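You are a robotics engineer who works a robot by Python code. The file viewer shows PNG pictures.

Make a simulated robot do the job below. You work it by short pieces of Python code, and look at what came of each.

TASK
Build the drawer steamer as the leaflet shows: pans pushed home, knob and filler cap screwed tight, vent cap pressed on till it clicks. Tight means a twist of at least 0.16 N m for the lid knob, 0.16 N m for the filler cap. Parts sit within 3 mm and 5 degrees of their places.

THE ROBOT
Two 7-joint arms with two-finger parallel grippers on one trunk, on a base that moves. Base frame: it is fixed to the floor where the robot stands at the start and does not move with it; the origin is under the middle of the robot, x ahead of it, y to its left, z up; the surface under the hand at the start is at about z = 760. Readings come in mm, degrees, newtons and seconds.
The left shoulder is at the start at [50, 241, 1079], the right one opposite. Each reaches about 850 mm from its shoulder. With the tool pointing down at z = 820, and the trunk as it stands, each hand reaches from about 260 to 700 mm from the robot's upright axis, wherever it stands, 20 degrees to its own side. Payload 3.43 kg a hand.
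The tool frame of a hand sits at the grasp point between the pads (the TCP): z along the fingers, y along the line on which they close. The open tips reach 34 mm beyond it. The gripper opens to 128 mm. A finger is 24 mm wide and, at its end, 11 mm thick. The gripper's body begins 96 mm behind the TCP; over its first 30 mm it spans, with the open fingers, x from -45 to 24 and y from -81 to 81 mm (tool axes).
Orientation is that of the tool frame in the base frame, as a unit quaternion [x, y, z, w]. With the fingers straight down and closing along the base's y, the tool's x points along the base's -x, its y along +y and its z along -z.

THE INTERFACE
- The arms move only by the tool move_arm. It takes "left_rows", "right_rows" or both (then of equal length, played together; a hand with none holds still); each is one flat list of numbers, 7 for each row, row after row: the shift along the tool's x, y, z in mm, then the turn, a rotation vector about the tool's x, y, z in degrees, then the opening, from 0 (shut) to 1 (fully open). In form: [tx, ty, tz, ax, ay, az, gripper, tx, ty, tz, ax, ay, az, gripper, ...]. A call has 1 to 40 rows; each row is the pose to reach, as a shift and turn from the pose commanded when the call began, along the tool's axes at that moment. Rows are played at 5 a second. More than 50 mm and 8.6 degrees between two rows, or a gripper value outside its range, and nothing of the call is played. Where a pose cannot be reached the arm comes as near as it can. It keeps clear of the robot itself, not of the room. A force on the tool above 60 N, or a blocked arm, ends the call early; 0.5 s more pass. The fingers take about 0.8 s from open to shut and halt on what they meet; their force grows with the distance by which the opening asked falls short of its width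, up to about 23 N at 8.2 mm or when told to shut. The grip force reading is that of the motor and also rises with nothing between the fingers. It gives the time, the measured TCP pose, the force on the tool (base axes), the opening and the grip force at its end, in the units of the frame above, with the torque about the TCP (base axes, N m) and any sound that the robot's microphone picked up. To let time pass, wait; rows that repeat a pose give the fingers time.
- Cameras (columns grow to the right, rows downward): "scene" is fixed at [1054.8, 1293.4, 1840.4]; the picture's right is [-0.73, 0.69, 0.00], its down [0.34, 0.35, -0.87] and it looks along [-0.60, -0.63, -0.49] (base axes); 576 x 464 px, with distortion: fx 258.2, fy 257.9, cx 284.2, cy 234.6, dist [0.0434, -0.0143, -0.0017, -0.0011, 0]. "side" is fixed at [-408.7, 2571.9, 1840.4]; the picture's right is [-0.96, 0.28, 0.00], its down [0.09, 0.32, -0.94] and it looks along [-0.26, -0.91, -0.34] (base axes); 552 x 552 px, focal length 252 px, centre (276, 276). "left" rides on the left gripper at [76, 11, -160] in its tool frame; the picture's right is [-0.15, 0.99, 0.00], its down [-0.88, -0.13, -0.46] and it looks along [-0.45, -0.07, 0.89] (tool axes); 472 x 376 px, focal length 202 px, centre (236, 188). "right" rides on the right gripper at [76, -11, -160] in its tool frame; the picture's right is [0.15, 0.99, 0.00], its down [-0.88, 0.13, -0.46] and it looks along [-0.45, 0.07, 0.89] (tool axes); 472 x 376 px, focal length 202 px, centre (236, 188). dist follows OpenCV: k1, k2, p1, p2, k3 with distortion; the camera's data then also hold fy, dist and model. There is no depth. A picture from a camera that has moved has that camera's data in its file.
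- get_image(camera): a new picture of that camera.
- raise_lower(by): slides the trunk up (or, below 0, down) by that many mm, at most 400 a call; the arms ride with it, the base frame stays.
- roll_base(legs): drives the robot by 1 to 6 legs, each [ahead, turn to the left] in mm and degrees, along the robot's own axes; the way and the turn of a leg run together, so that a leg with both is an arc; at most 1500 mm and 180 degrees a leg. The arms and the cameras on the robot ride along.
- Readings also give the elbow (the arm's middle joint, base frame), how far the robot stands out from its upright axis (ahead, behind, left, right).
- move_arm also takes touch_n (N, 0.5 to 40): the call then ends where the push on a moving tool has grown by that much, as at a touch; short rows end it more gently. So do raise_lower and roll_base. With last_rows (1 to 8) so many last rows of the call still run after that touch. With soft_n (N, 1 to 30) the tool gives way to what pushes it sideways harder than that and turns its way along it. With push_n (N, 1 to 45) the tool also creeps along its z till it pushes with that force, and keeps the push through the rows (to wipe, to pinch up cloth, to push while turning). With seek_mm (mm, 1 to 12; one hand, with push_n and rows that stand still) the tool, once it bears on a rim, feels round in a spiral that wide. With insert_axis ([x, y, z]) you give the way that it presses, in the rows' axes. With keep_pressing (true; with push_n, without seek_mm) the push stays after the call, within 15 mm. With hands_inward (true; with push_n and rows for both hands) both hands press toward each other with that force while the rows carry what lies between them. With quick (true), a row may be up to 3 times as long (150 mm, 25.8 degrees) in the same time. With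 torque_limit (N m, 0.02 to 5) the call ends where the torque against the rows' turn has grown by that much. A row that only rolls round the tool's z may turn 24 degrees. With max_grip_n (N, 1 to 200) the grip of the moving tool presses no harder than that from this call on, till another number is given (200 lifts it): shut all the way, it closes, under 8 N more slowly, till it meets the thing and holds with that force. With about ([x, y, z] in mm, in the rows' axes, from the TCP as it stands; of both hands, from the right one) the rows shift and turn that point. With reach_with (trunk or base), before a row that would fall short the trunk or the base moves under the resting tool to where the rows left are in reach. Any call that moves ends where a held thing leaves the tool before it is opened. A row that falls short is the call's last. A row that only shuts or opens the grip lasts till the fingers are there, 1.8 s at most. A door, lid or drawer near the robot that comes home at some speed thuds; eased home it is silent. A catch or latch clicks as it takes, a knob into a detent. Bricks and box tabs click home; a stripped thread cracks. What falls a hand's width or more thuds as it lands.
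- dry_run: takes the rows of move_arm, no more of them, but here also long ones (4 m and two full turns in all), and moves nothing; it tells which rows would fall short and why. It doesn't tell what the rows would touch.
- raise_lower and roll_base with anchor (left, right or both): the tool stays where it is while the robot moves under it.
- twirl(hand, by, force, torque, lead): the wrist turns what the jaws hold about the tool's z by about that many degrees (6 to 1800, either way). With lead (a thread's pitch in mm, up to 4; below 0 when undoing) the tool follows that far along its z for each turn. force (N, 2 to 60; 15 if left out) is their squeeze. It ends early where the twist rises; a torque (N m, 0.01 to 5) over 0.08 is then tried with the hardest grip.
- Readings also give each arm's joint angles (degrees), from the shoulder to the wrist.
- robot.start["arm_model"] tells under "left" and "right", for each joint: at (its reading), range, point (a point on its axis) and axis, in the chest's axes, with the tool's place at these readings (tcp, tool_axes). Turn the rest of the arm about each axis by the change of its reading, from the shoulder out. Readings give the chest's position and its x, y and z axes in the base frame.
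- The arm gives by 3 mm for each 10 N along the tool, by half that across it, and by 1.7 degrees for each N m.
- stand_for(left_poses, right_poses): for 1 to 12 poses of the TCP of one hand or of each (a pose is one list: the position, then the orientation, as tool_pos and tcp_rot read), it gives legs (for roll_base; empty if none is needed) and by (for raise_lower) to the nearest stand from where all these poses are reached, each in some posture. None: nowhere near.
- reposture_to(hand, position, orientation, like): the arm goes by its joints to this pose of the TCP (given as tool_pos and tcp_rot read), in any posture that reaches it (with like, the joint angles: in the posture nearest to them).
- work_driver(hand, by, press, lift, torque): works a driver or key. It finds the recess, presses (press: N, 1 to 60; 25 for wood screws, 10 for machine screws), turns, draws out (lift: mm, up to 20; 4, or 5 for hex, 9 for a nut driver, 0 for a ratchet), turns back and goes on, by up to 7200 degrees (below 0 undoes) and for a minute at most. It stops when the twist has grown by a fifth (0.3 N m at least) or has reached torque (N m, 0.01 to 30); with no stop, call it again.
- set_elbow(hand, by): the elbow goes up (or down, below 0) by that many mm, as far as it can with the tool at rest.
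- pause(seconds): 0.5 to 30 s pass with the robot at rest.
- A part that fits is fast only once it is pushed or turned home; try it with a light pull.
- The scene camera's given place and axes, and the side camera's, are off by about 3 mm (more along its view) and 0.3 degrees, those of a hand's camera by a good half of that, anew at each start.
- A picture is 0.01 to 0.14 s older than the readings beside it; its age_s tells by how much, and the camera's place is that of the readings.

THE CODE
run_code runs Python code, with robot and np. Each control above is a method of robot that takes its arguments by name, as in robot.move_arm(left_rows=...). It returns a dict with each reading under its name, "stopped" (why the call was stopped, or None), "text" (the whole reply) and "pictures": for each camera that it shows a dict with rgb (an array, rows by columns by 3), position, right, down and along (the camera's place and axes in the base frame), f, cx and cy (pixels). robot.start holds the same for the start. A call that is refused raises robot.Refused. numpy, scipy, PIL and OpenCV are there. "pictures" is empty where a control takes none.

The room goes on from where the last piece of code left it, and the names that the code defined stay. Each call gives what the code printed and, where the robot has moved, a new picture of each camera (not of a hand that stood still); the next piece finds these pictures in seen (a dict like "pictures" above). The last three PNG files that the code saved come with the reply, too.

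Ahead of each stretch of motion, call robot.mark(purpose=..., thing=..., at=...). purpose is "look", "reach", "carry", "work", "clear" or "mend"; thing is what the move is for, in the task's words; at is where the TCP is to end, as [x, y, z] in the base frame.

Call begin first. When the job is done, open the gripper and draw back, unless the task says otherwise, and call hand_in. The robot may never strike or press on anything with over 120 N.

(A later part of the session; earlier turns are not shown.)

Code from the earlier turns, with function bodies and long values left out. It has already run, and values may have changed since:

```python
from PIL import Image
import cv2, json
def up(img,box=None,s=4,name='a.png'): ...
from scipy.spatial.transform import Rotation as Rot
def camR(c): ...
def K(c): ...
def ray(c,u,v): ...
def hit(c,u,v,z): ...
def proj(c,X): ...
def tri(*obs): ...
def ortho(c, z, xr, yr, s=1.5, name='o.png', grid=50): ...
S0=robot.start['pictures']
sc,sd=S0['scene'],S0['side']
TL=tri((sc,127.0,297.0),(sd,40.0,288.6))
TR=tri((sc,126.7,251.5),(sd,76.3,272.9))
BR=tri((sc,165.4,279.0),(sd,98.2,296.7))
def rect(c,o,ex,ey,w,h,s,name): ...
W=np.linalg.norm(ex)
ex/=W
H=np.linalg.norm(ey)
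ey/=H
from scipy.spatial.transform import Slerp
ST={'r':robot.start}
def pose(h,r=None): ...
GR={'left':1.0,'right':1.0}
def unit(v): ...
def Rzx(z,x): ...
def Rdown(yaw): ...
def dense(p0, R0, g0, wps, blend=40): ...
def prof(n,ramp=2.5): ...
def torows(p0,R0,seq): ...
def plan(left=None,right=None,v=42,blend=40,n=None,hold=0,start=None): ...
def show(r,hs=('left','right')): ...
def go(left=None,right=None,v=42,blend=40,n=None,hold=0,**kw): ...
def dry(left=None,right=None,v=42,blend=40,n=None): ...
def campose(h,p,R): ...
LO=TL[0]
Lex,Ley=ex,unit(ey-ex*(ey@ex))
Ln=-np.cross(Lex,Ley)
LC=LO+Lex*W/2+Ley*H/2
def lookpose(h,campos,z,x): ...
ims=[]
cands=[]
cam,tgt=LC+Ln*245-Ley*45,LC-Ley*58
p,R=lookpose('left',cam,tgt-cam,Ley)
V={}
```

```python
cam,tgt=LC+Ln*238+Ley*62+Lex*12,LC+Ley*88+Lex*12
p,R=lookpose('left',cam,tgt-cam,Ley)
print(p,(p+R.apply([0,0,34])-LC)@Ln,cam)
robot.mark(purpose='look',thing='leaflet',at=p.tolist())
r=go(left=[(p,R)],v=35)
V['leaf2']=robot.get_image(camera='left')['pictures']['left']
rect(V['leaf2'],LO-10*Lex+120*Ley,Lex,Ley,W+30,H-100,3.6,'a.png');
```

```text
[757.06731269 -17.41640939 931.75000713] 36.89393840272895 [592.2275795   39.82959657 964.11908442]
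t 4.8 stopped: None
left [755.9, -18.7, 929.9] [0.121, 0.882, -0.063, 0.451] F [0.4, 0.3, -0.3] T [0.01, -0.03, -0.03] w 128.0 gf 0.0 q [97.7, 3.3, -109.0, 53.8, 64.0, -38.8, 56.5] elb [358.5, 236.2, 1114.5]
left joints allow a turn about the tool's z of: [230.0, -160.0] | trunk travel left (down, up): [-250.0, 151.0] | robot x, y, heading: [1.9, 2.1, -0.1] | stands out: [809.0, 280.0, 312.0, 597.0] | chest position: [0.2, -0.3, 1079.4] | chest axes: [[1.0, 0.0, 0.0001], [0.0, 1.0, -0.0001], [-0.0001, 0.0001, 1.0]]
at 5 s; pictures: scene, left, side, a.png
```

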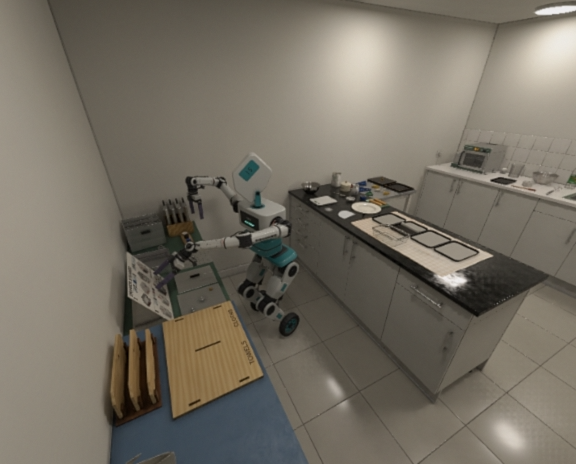

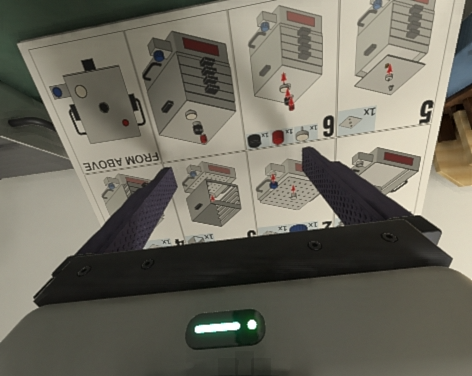

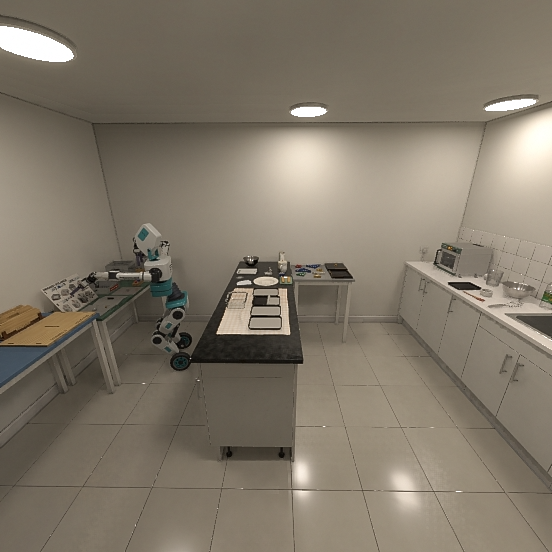

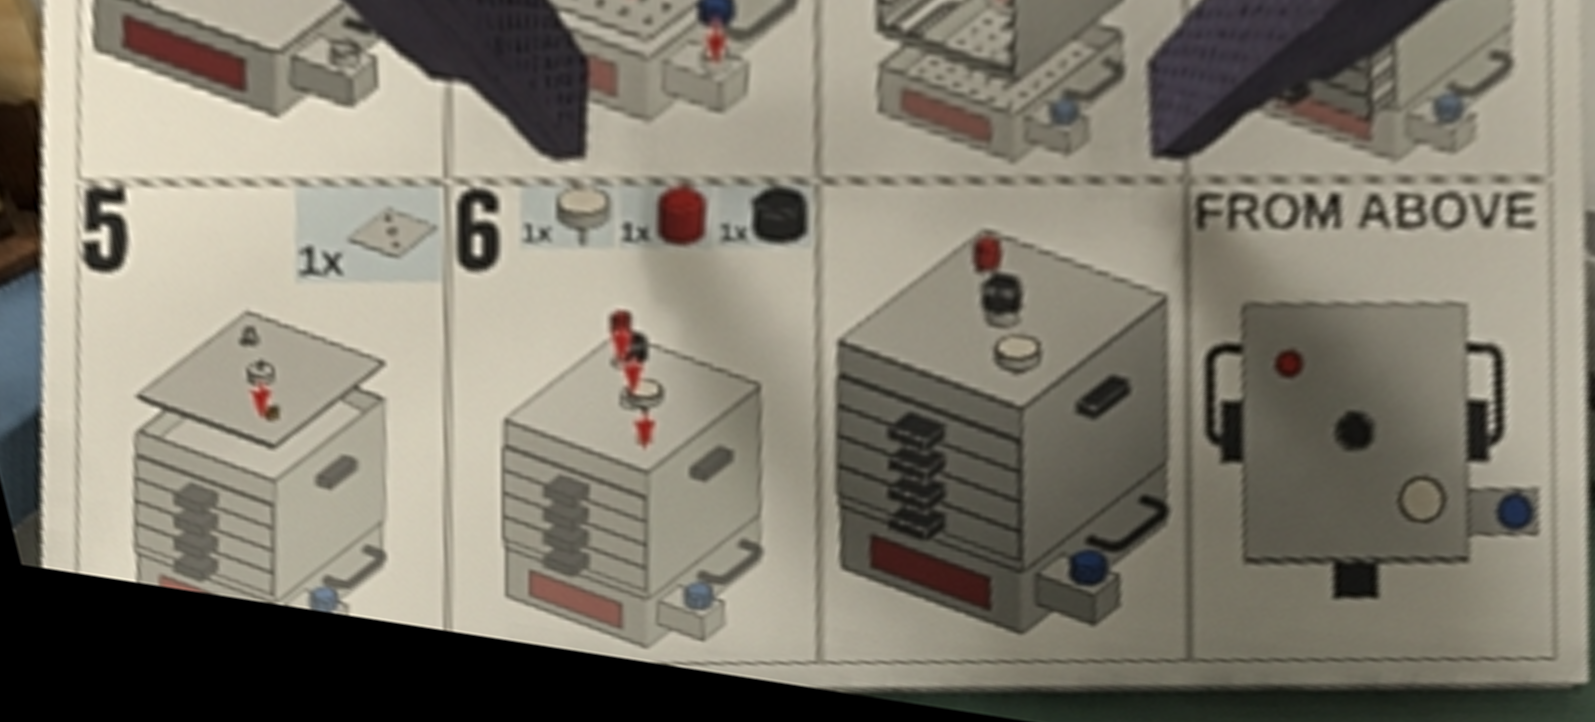

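```python
rect(V['leaf1'],LO+205*Lex+30*Ley,Lex,Ley,215,145,7,'a.png');
rect(V['leaf1'],LO+5*Lex+30*Ley,Lex,Ley,215,145,7,'b.png');
rect(V['leaf2'],LO+205*Lex+165*Ley,Lex,Ley,220,145,7,'c.png');
```

```text
at 5 s; pictures: a.png, b.png, c.png
```

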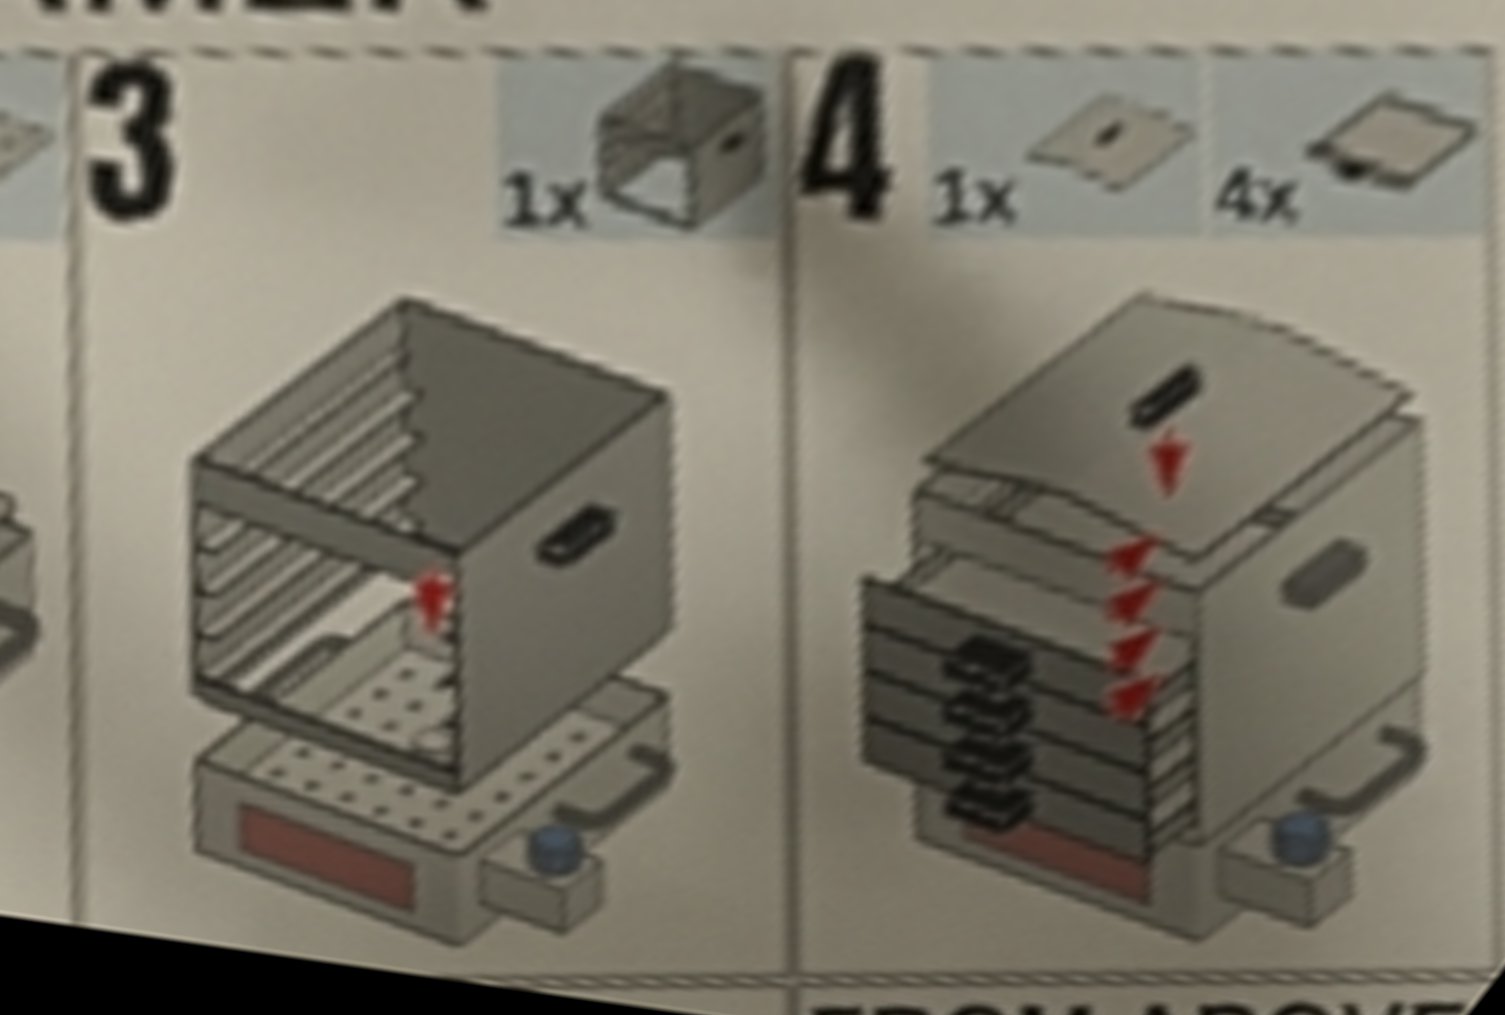

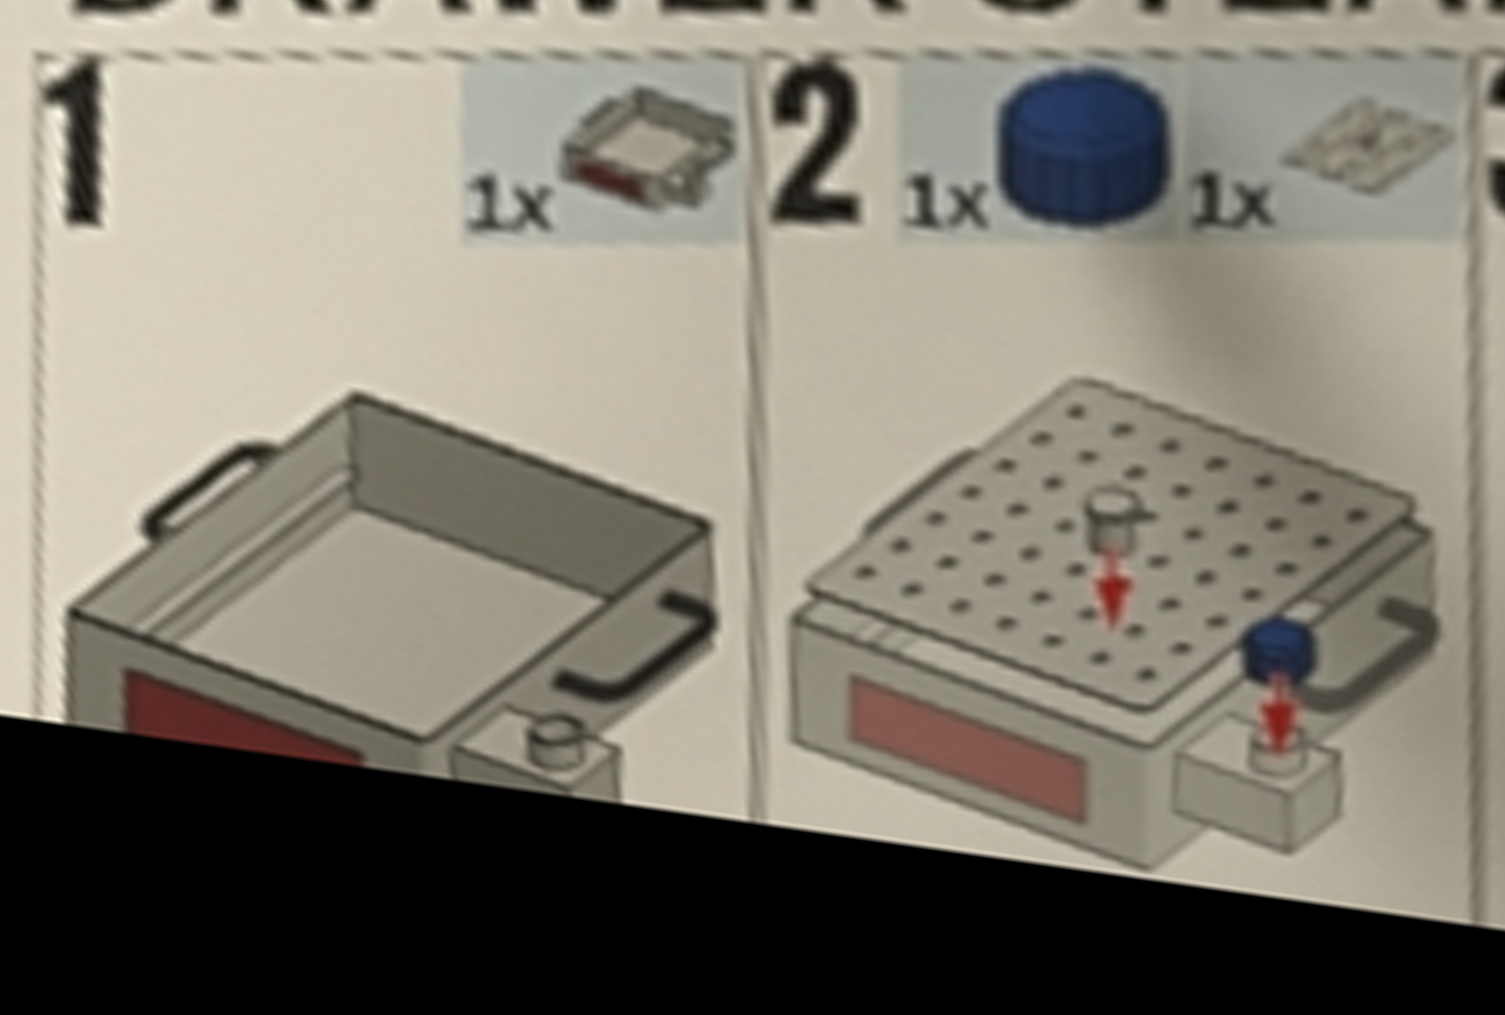

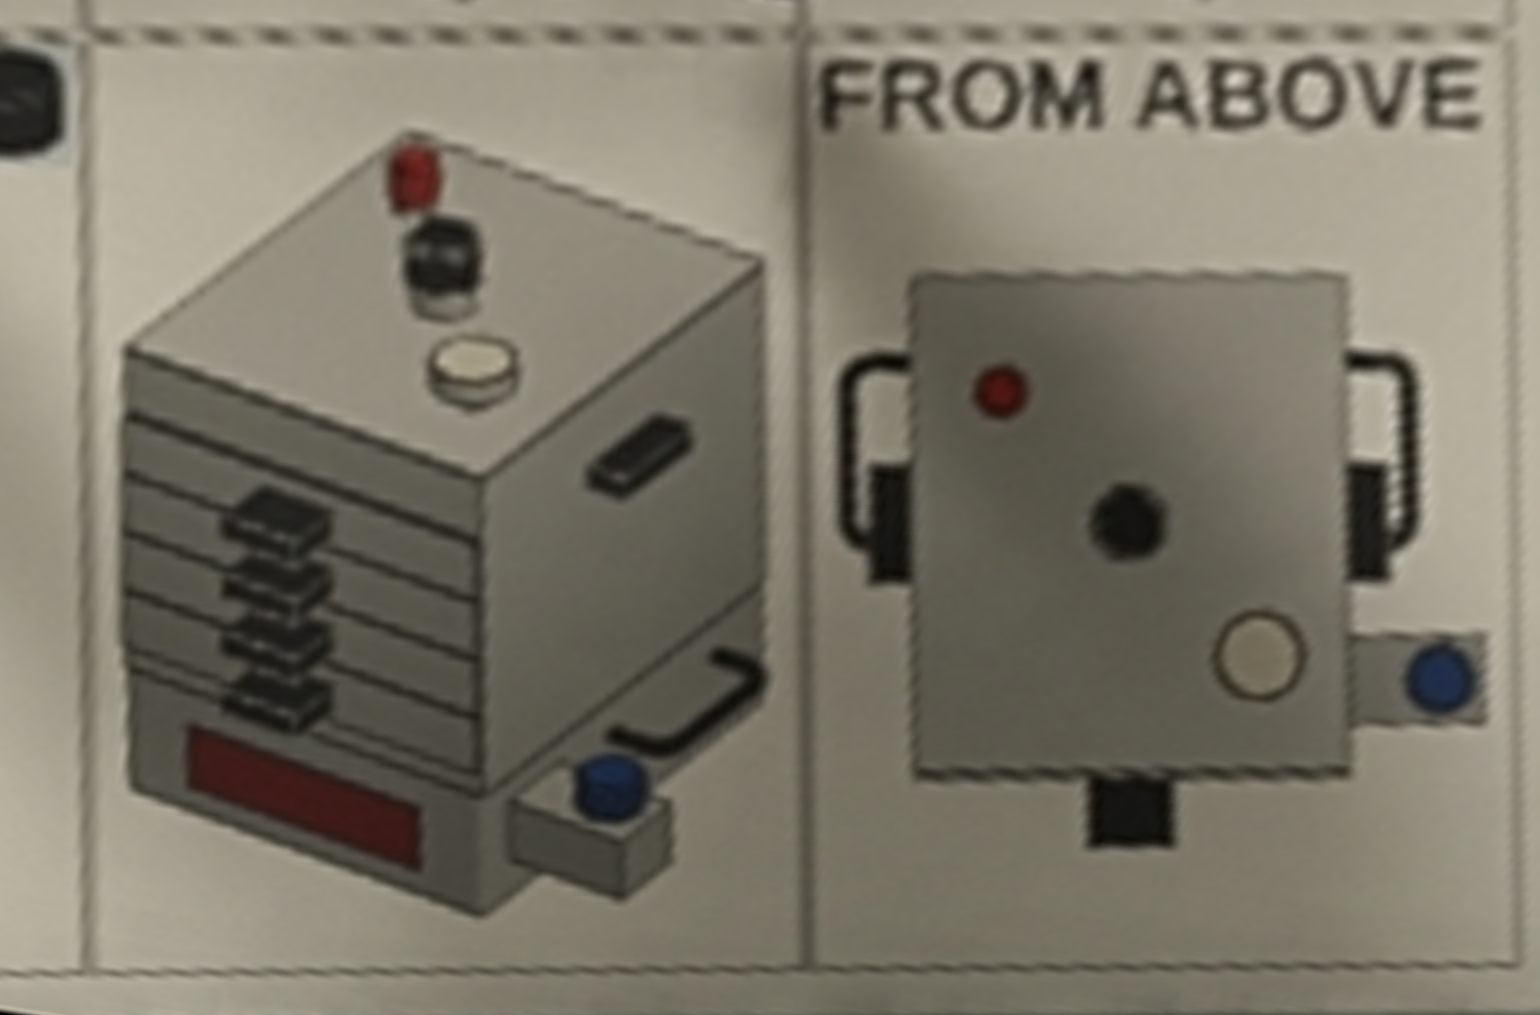

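```python
sc,sd=seen['scene'],seen['side']
up(sc['rgb'],(200,140,380,360),5,'a.png'); up(sd['rgb'],(90,210,230,400),6,'b.png')
ortho(sc,0,(-1500,1000),(-1500,1000),0.45,'c.png',grid=200);
```

```text
at 5 s; pictures: a.png, b.png, c.png
```

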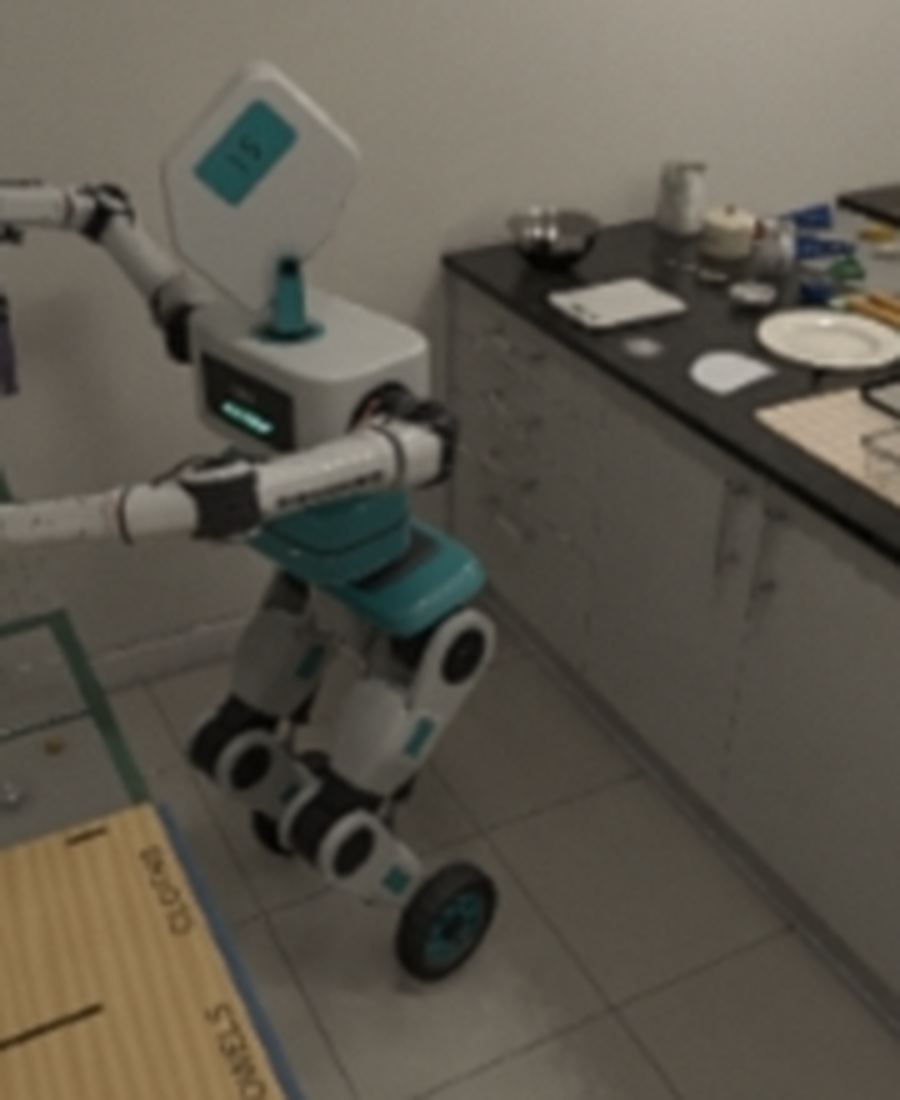

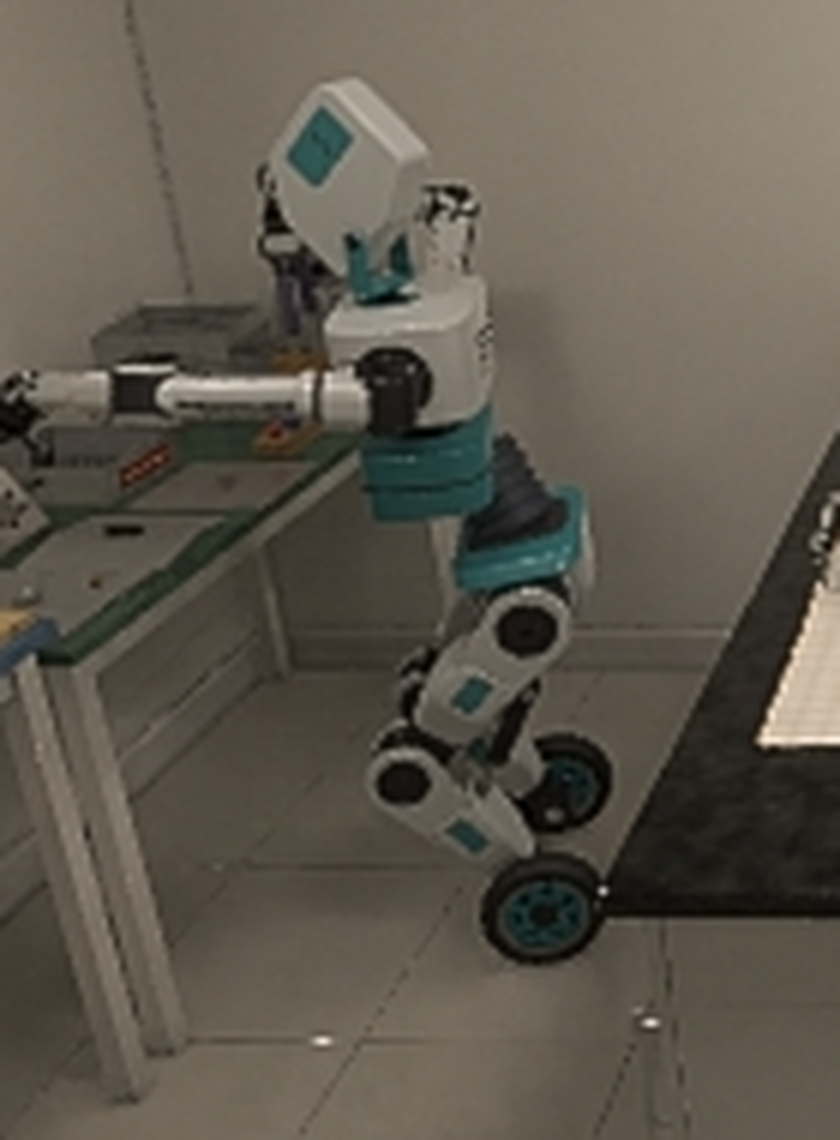

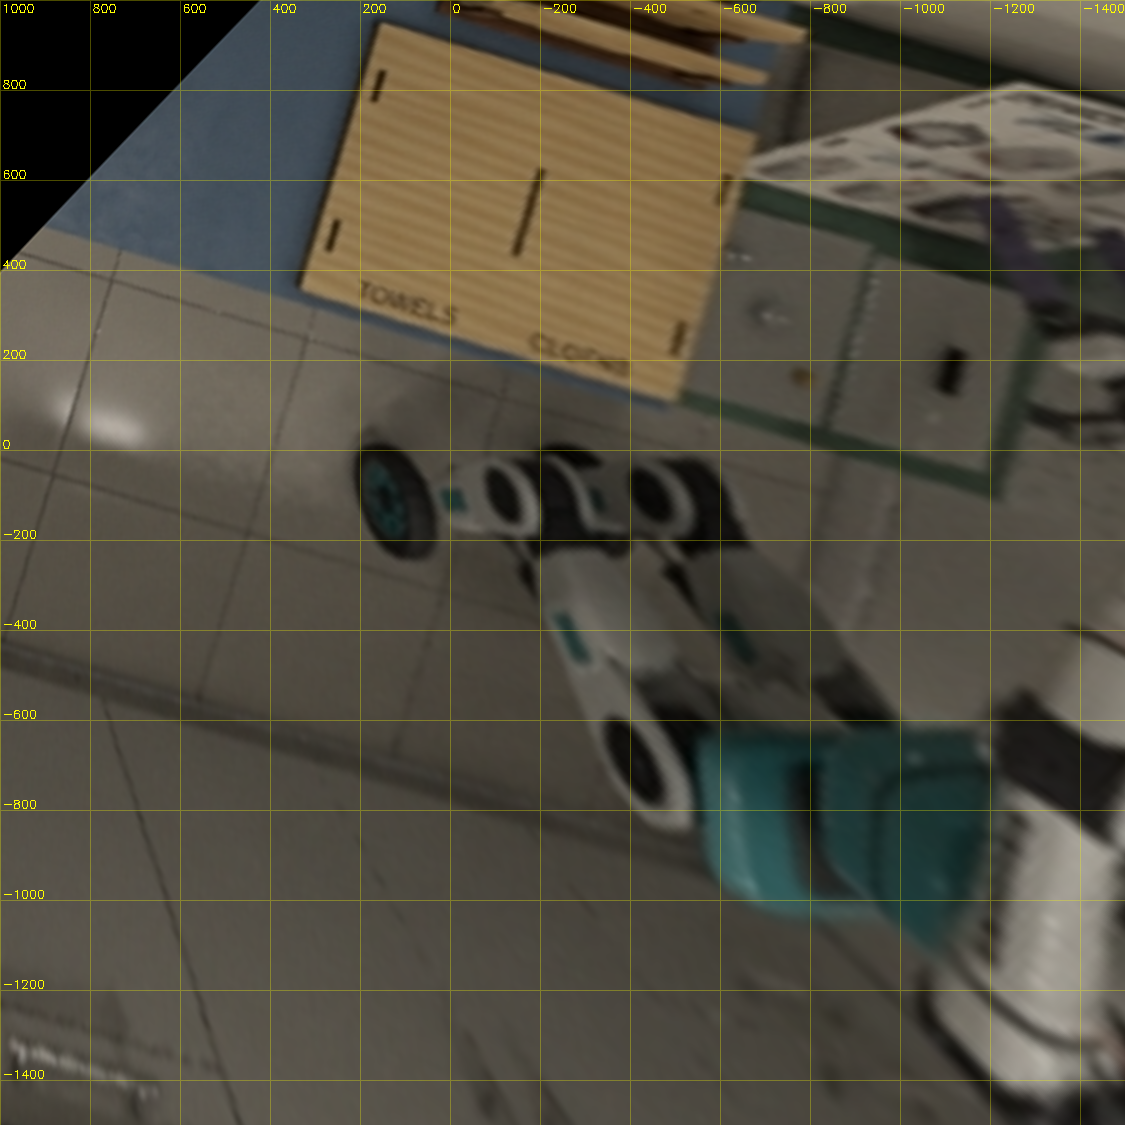

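```python
YAW=-15.0
RT=Rot.from_euler('z',YAW,degrees=True)
def T2B(p): return RT.apply(np.array(p,float))
def B2T(p): return RT.inv().apply(np.array(p,float))
def camT(c):
    d=dict(c)
    for k in ('position','right','down','along'): d[k]=B2T(c[k])
    return d
def triT(*obs):
    X,e=tri(*obs); return B2T(X).round(1),e
A=lambda x,y:(sc,200+x/5-0.4,140+y/5-0.4); B=lambda x,y:(sd,90+x/6-0.42,210+y/6-0.42)
print('wheel',tri(A(450,922),B(545,915)))
print('knee',tri(A(350,848),B(402,782)))
print('hip',tri(A(462,653),B(528,628)))
print('waist front bottom left',tri(A(330,583),B(375,518)))
print('island corner',triT(A(443,260),(sd,238.5,261.5)))
print('wall floor',[B2T(hit(*A(*q),0)).round() for q in ((140,685),(220,662))],[B2T(hit(*B(*q),0)).round() for q in ((320,672),(680,672))])
print('table leg',B2T(hit(*B(283,676),0)).round(), 'corner',B2T(hit(*B(190,295),760)).round())
print('island foot',[B2T(hit(*A(*q),0)).round() for q in ((645,775),(790,930))])
ortho(camT(S0['left']),762,(350,850),(-650,480),1.35,'a.png')
ortho(camT(S0['right']),762,(350,850),(-950,180),1.35,'b.png');
up(sc['rgb'],(110,185,220,275),12,'c.png')
```

```text
wheel (array([-46.3, 200.5, 102.9]), [[0.0, 0.3], [0.1, -0.2]])
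knee (array([145.8, 175.5, 391.7]), [[-0.0, 0.1], [0.0, -0.1]])
hip (array([-82.6, 181.5, 645.9]), [[-0.0, -0.3], [-0.1, 0.2]])
waist front bottom left (array([126.2, 128.8, 846. ]), [[-0.0, -0.4], [-0.1, 0.3]])
island corner (array([-621.9, -792.3,  899.2]), [[-0.0, -0.8], [-0.1, 0.7]])
wall floor [array([ 136., -827.,    0.]), array([ -52., -820.,   -0.])] [array([ 801., -843.,    0.]), array([ -62., -828.,    0.])]
table leg [ 880. -825.    0.] corner [ 1308. -1480.   760.]
island foot [array([-687.,  -43.,   -0.]), array([-670.,  403.,    0.])]
at 5 s; pictures: a.png, b.png, c.png
```

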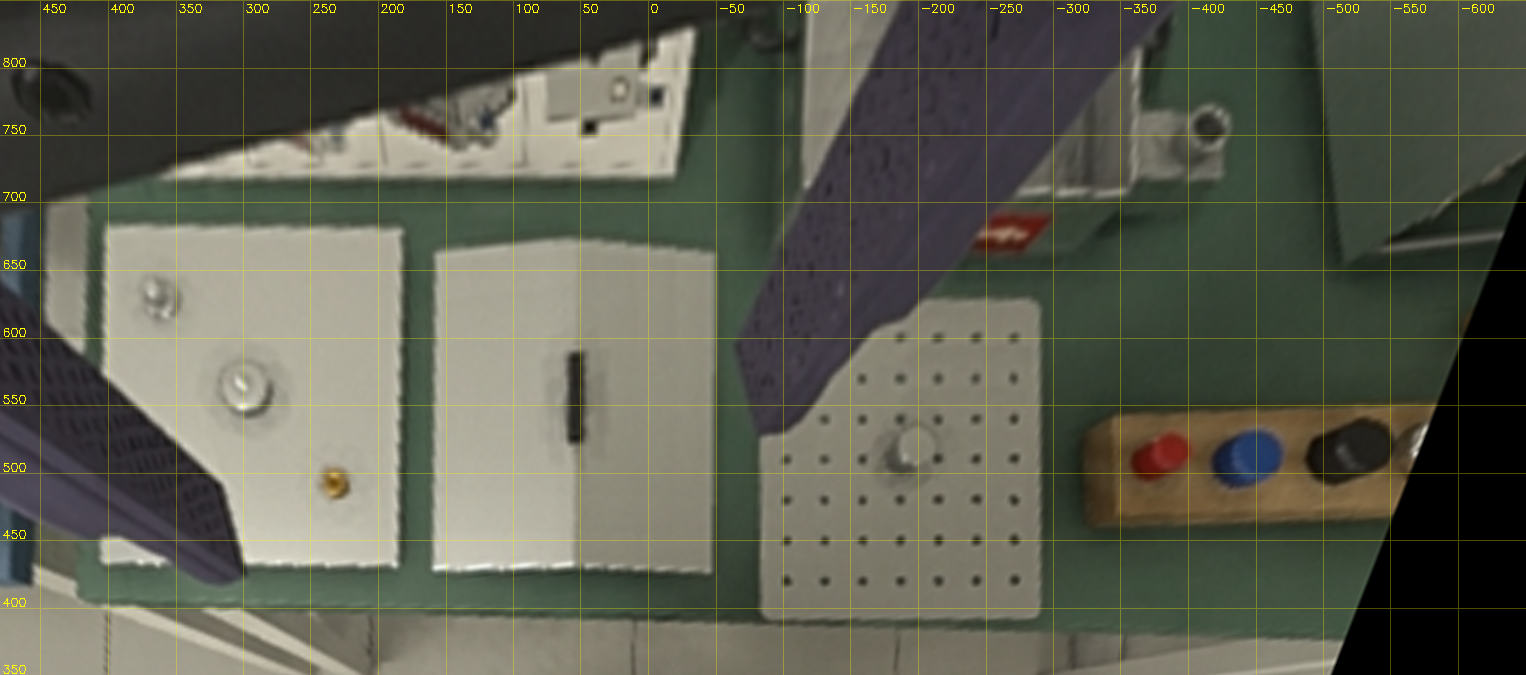

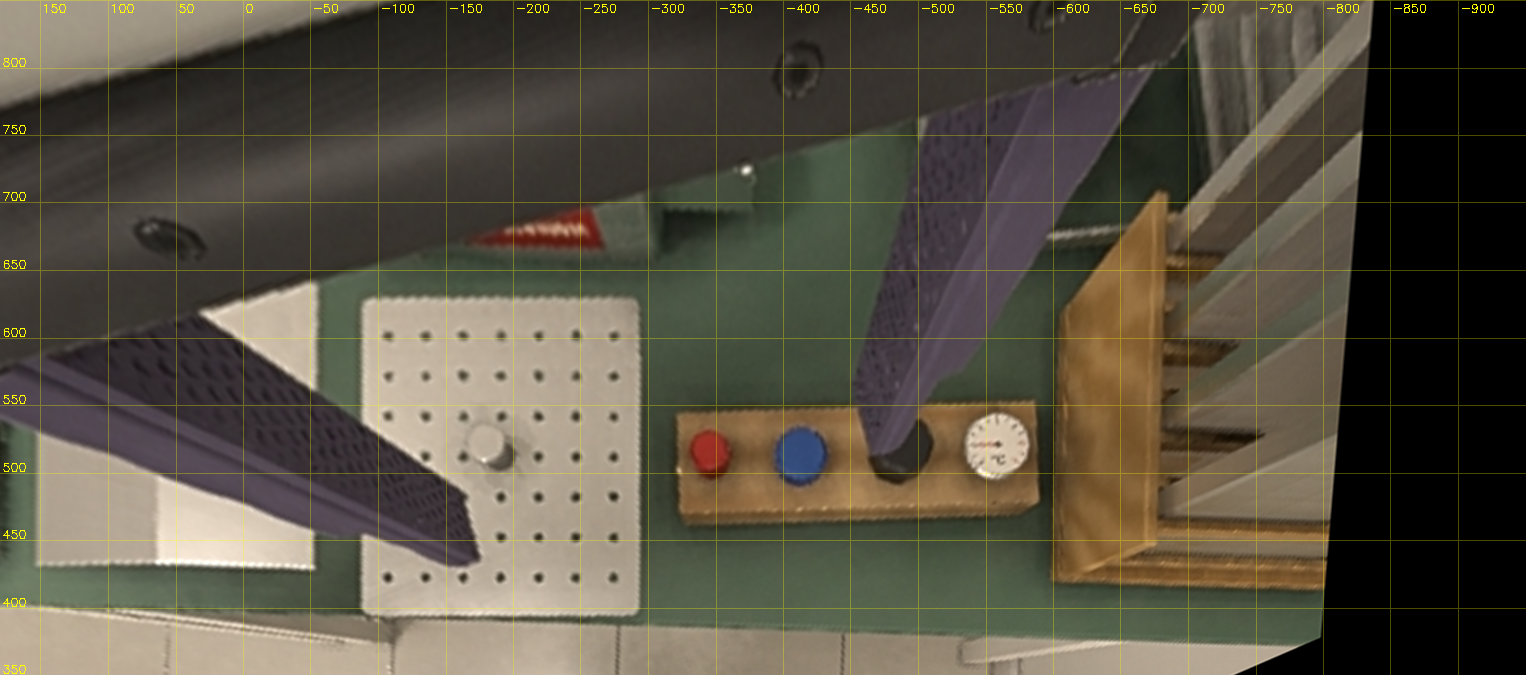

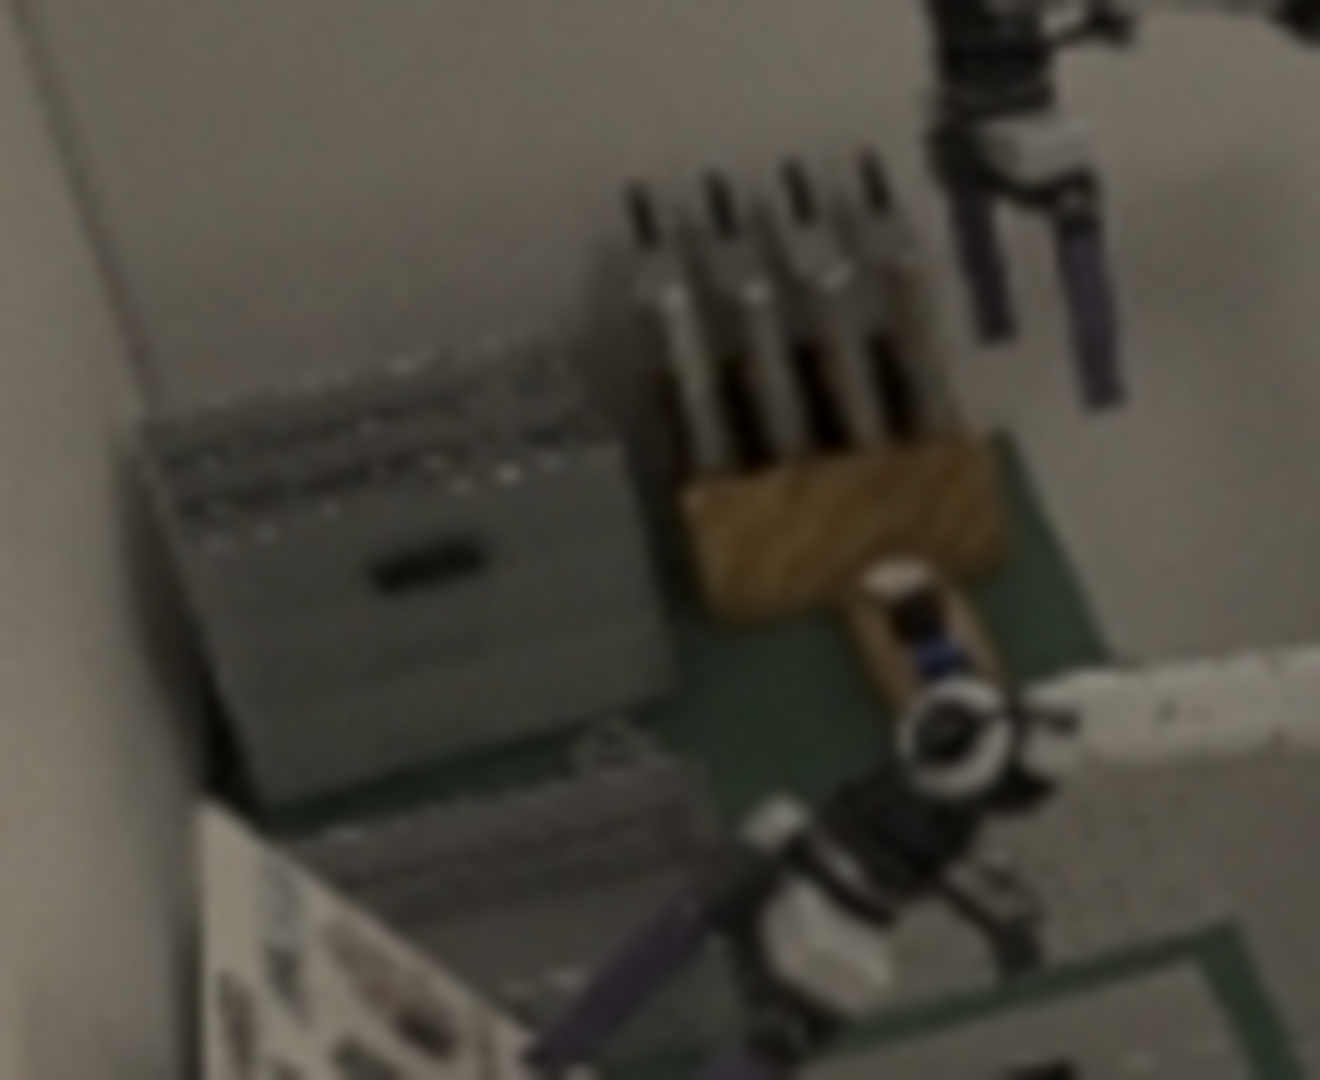

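```python
AM=robot.start['arm_model']
def rodr(a,t):
    x,y,z=a; Kx=np.array([[0,-z,y],[z,0,-x],[-y,x,0]]); return np.eye(3)+np.sin(t)*Kx+(1-np.cos(t))*Kx@Kx
MOD={h:dict(at=np.array(AM[h]['at']),rng=np.array(AM[h]['range']),pt=np.array(AM[h]['point']),ax=np.array([unit(a) for a in AM[h]['axis']]),tcp=np.array(AM[h]['tcp']),R=np.array(AM[h]['tool_axes']).T) for h in AM}
def fk(h,q):
    m=MOD[h]; R=np.eye(3); t=np.zeros(3); pts=[];axs=[]
    for i in range(7):
        pts.append(R@m['pt'][i]+t); axs.append(R@m['ax'][i])
        Ri=rodr(m['ax'][i],np.radians(q[i]-m['at'][i])); ti=m['pt'][i]-Ri@m['pt'][i]
        t=R@ti+t; R=R@Ri
    return R@m['tcp']+t,R@m['R'],np.array(pts),np.array(axs)
r=ST['r']
for h in ('left','right'):
    p,R,pts,_=fk(h,r[h+'_joint angles']); print(p+r['chest position'],r[h+'_tool_pos'],Rot.from_matrix(R).as_quat().round(3),pts[3]+r['chest position'],r[h+'_elbow'])
    for q in ([0,0,0,0,0,0,0],[0,0,0,90,0,0,0]):
        p,R,pts,_=fk(h,q); print(q,p.round(),R.round(2).tolist(),pts.round().tolist())
up(S0['right']['rgb'],(0,10,140,270),5,'a.png')
up(S0['left']['rgb'],(0,170,160,290),8,'b.png')
```

```text
[756.90396572 -17.94524676 929.7664747 ] [755.9, -18.7, 929.9] [ 0.121  0.882 -0.062  0.451] [ 358.80339584  239.85532083 1114.61976625] [358.5, 236.2, 1114.5]
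[0, 0, 0, 0, 0, 0, 0] [  50.  241. -846.] [[-1.0, -0.0, 0.0], [-0.0, 1.0, -0.0], [-0.0, -0.0, -1.0]] [[50.0, 177.0, 0.0], [50.0, 241.0, 0.0], [50.0, 241.0, -93.0], [70.0, 241.0, -310.0], [50.0, 241.0, -406.0], [50.0, 241.0, -610.0], [50.0, 241.0, -665.0]]
[0, 0, 0, 90, 0, 0, 0] [ 606.  241. -330.] [[0.0, 0.0, 1.0], [-0.0, 1.0, -0.0], [-1.0, -0.0, 0.0]] [[50.0, 177.0, 0.0], [50.0, 241.0, 0.0], [50.0, 241.0, -93.0], [70.0, 241.0, -310.0], [166.0, 241.0, -330.0], [370.0, 241.0, -330.0], [425.0, 241.0, -330.0]]
[ 300.97293397 -445.34598214 1048.55180251] [300.3, -446.2, 1048.6] [-0.  1.  0.  0.] [  26.24618998 -528.84946364 1194.76949535] [24.3, -532.2, 1196.5]
[0, 0, 0, 0, 0, 0, 0] [  50. -241. -846.] [[-1.0, -0.0, -0.0], [-0.0, 1.0, -0.0], [0.0, -0.0, -1.0]] [[50.0, -177.0, 0.0], [50.0, -241.0, 0.0], [50.0, -241.0, -93.0], [70.0, -241.0, -310.0], [50.0, -241.0, -406.0], [50.0, -241.0, -610.0], [50.0, -241.0, -665.0]]
[0, 0, 0, 90, 0, 0, 0] [ 606. -241. -330.] [[-0.0, 0.0, 1.0], [-0.0, 1.0, -0.0], [-1.0, -0.0, -0.0]] [[50.0, -177.0, 0.0], [50.0, -241.0, 0.0], [50.0, -241.0, -93.0], [70.0, -241.0, -310.0], [166.0, -241.0, -330.0], [370.0, -241.0, -330.0], [425.0, -241.0, -330.0]]
at 5 s; pictures: a.png, b.png
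```

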